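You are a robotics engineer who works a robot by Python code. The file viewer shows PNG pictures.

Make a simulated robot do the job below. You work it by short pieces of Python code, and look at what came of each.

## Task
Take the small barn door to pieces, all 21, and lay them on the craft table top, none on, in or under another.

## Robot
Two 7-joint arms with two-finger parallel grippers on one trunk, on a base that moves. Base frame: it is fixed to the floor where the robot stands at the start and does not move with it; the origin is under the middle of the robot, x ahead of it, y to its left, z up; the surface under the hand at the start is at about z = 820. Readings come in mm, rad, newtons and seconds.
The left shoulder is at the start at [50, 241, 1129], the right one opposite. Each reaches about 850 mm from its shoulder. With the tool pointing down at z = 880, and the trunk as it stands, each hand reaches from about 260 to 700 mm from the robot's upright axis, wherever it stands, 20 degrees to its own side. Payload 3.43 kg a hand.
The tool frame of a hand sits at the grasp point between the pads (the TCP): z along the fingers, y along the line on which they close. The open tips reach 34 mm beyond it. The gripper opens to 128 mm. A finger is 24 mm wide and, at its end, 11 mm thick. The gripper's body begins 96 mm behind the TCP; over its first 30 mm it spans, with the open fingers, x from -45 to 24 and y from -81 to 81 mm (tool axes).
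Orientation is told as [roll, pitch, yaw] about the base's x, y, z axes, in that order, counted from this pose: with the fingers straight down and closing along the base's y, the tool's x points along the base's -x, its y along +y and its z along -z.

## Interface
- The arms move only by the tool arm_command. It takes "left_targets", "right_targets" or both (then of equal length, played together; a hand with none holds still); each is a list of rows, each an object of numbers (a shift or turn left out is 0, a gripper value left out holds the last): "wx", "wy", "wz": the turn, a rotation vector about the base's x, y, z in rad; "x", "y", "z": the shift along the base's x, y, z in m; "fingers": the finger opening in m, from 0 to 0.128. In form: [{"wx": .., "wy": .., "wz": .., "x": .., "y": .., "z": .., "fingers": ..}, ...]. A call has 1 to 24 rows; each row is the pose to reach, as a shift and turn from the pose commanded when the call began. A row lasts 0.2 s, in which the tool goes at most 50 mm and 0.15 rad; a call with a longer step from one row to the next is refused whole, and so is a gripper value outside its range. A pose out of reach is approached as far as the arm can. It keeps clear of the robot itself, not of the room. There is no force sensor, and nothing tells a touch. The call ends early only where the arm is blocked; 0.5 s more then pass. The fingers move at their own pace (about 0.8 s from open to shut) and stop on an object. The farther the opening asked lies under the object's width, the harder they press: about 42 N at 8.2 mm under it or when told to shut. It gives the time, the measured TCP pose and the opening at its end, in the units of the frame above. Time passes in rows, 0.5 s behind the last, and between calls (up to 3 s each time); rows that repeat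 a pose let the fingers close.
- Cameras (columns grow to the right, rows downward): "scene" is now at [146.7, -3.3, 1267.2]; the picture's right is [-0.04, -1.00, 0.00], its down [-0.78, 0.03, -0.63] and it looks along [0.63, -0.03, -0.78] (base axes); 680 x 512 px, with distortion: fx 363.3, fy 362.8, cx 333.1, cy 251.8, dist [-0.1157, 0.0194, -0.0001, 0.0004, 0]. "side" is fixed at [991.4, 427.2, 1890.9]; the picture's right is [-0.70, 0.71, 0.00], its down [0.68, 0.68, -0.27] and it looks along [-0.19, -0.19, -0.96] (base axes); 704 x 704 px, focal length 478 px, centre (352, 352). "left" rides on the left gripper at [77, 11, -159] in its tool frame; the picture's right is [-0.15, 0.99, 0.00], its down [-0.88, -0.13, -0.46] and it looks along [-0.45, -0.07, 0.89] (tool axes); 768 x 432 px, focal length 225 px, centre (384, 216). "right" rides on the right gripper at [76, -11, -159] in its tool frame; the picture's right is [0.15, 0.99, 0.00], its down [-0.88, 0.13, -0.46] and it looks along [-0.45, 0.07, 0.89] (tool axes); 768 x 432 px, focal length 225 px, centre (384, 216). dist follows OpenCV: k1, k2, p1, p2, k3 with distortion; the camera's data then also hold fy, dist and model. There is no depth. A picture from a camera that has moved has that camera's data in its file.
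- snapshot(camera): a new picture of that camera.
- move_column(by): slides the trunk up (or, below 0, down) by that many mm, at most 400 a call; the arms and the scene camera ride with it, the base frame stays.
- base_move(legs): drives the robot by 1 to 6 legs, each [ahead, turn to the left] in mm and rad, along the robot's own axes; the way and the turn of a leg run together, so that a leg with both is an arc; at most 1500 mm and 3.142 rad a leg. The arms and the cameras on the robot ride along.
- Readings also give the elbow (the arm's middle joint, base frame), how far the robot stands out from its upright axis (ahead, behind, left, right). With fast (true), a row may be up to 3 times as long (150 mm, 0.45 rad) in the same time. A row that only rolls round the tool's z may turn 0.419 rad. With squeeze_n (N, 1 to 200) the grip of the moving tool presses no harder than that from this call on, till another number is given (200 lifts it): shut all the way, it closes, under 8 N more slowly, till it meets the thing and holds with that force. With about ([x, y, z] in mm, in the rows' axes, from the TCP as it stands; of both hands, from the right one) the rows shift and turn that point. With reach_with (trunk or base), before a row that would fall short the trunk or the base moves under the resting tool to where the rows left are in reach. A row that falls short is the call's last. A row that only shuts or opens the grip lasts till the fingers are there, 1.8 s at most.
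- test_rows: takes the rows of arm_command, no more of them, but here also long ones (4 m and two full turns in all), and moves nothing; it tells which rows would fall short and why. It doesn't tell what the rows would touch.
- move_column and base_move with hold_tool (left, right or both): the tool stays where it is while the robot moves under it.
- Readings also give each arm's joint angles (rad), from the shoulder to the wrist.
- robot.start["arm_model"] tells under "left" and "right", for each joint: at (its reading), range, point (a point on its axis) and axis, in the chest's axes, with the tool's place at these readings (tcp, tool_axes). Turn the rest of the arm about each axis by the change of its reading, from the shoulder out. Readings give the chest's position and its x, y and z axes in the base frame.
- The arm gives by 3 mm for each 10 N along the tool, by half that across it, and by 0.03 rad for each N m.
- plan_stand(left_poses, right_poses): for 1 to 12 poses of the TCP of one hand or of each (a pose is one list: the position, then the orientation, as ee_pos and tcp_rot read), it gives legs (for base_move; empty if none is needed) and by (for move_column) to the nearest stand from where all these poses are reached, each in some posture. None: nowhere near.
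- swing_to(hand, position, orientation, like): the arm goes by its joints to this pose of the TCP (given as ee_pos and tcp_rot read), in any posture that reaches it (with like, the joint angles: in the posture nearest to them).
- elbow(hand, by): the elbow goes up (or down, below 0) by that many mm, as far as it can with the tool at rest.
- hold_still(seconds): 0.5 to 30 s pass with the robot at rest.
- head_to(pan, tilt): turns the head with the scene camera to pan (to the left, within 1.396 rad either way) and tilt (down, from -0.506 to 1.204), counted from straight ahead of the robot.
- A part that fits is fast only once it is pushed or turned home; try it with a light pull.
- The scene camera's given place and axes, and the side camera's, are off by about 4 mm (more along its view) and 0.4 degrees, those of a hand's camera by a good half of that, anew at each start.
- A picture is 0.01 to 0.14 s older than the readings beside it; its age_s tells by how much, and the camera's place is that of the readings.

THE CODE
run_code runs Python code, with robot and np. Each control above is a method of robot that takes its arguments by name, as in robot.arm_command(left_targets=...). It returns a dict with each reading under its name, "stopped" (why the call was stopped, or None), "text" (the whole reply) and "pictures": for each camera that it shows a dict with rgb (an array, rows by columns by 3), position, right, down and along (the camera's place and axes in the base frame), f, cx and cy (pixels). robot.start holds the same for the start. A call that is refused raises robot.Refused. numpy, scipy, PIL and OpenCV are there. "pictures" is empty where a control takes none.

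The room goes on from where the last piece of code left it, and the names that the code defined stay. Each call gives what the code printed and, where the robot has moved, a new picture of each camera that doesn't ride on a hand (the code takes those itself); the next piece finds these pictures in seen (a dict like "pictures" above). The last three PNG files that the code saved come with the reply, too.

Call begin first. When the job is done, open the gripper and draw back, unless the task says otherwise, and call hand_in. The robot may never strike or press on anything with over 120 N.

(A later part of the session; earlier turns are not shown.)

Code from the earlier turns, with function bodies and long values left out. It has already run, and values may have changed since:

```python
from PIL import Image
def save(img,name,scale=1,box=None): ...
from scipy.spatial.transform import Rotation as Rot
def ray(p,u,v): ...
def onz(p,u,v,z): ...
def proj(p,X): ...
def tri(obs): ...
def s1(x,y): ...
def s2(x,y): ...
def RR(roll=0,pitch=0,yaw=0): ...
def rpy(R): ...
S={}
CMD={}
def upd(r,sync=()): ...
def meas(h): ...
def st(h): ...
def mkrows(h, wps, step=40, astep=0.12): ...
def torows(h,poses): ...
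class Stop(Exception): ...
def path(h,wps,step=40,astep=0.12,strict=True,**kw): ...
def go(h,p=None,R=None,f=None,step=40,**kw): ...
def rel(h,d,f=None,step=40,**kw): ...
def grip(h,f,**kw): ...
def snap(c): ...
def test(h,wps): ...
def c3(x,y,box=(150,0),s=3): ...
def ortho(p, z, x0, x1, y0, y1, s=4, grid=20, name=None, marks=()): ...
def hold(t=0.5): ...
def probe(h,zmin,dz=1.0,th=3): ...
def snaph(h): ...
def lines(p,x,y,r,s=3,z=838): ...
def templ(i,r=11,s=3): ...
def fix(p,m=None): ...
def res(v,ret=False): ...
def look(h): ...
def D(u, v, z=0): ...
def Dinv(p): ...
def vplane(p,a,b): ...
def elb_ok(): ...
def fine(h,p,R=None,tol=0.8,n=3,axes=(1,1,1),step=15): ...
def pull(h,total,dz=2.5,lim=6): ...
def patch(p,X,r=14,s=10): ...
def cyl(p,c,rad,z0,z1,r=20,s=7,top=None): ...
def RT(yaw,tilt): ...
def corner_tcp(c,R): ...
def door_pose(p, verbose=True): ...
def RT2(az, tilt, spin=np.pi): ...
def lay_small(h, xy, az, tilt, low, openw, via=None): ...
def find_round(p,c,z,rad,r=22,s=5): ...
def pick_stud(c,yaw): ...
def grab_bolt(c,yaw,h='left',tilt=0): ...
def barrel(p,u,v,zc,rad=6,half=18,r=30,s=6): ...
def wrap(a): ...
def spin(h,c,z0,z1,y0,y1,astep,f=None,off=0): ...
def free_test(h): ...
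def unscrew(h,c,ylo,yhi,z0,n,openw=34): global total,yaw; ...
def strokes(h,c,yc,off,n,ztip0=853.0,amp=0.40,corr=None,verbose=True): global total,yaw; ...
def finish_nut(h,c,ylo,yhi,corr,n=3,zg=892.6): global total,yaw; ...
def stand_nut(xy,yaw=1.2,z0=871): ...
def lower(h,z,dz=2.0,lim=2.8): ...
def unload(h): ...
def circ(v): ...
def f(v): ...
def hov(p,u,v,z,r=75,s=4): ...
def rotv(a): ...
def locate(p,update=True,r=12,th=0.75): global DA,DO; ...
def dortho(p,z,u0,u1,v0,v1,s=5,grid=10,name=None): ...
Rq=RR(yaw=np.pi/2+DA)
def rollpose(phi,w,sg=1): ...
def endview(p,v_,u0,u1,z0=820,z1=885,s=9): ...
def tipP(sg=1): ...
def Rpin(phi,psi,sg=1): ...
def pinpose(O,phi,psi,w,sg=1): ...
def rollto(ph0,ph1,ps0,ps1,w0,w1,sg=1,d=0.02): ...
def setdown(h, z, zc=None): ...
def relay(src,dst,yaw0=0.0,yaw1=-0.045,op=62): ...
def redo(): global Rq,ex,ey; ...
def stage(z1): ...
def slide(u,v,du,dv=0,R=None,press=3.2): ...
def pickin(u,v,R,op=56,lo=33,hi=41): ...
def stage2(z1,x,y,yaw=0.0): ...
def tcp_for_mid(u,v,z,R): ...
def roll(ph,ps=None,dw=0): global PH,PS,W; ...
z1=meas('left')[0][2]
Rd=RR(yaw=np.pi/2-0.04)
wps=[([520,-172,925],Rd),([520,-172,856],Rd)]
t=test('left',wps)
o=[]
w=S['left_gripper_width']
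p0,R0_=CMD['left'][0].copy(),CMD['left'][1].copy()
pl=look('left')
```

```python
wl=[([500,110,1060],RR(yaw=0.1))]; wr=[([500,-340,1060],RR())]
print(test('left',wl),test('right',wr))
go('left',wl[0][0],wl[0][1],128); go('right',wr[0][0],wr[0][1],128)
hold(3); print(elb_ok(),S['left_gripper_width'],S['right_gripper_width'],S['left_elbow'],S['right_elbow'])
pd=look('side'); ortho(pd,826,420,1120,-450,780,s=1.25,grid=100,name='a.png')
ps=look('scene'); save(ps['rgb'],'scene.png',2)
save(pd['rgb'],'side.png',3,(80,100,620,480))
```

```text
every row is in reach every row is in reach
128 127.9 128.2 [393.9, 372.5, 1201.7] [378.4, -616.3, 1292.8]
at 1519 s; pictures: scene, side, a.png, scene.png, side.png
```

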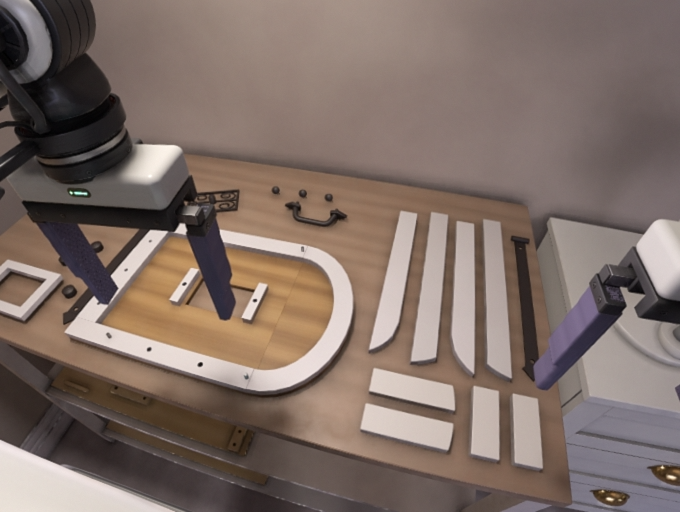

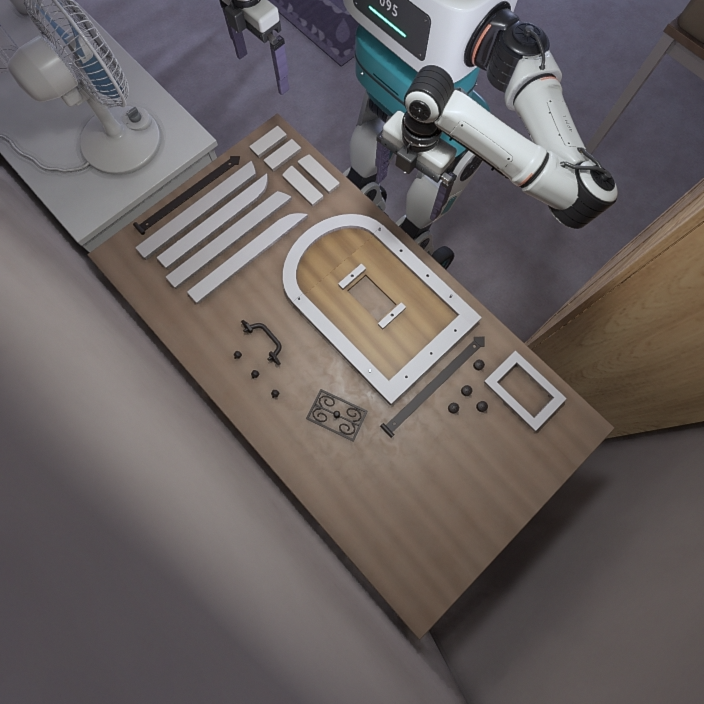

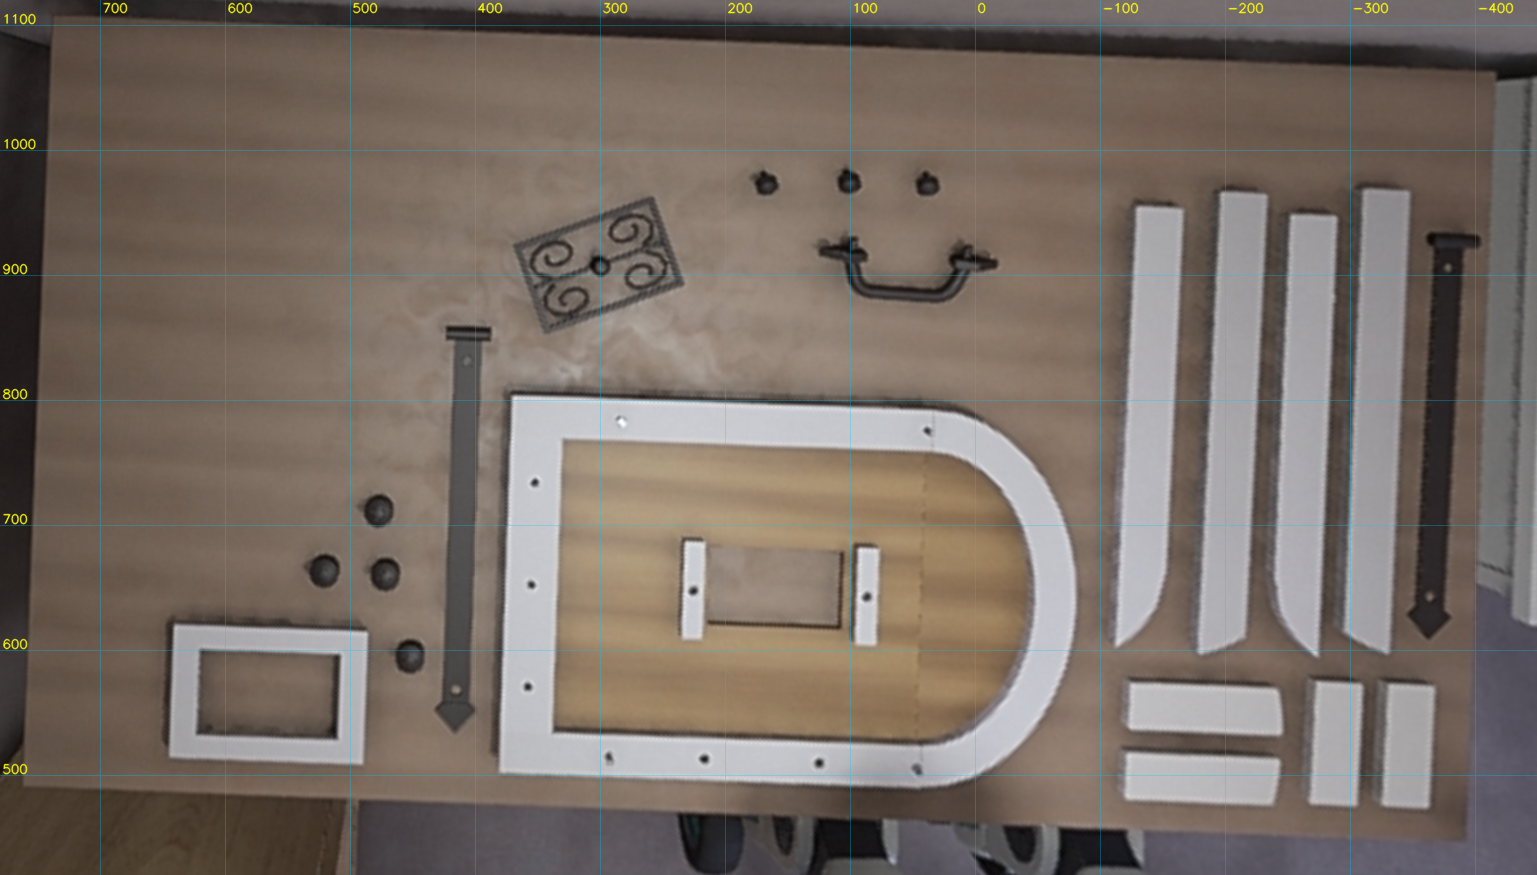

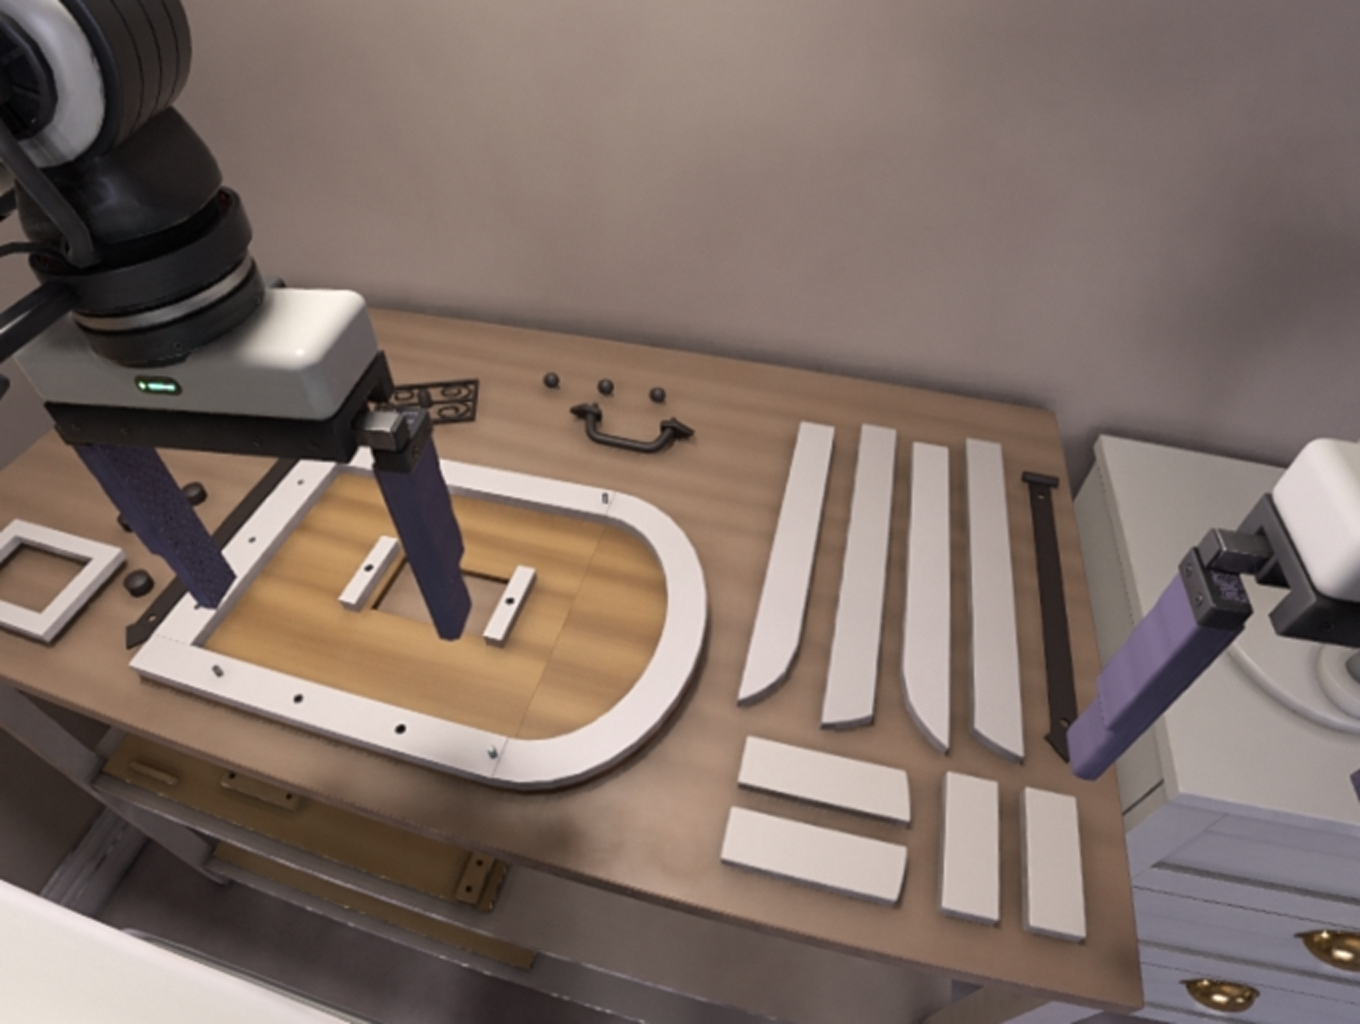

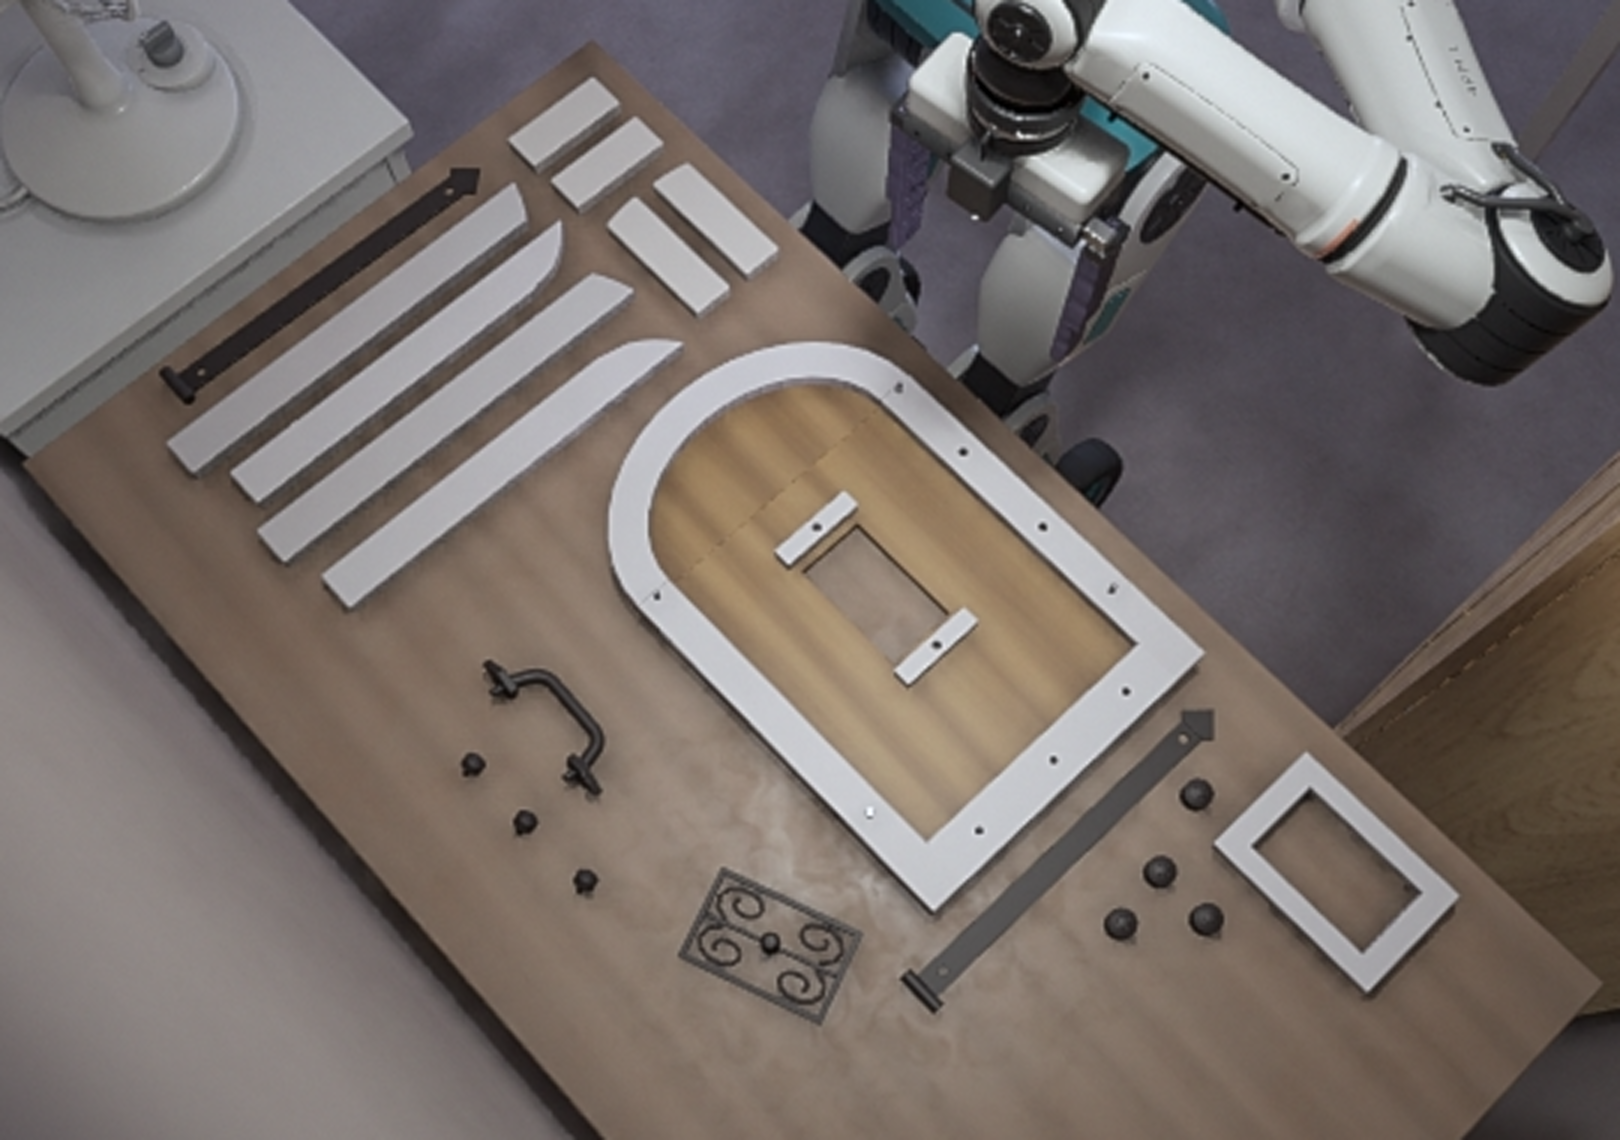

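```python
a=robot.start['pictures']['side']['rgb']; b=look('side')['rgb']
Image.fromarray(np.hstack([a,b])).save('a.png')
print(S['left_ee_pos'],S['right_ee_pos'],S['left_gripper_width'],S['right_gripper_width'])
```

```text
[500.9, 106.5, 1060.5] [500.4, -341.4, 1059.4] 127.9 128.2
at 1519 s; pictures: a.png
```

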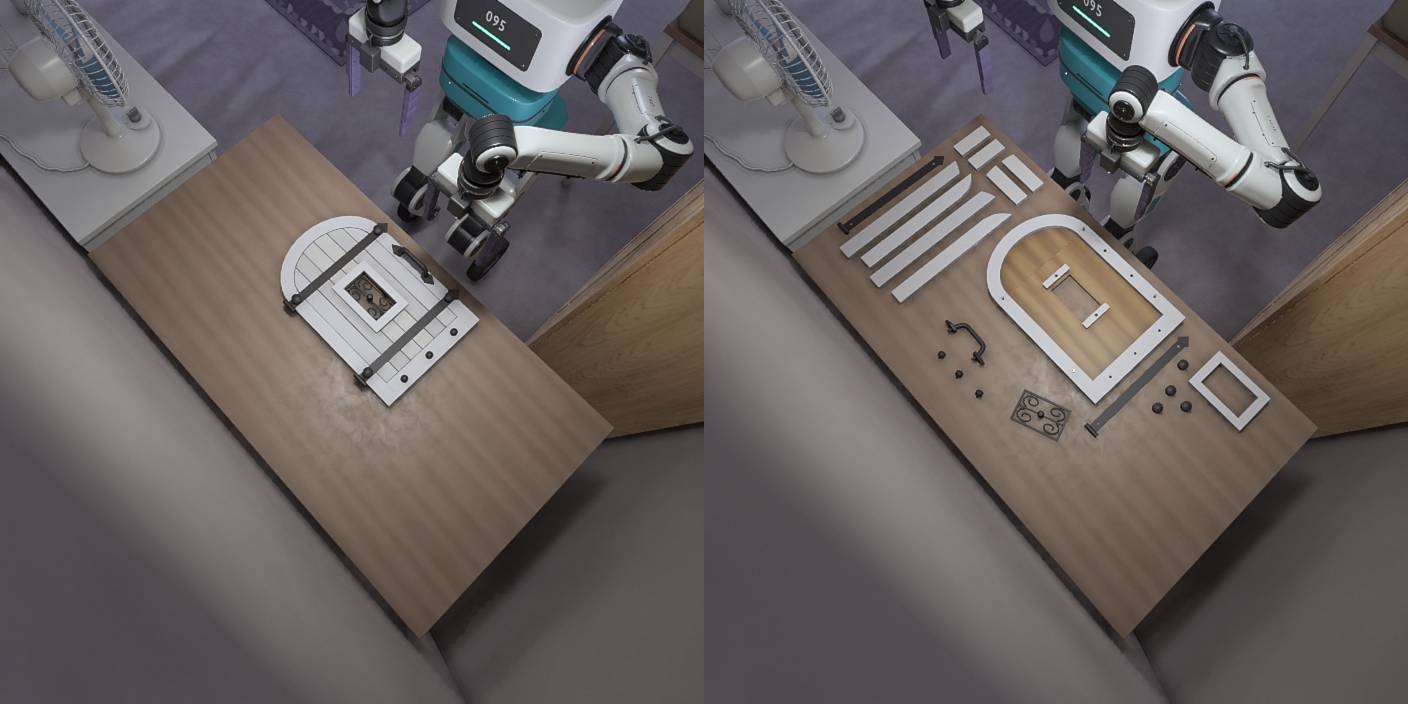

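Request:
hand_in()

```text
Handed in.
```

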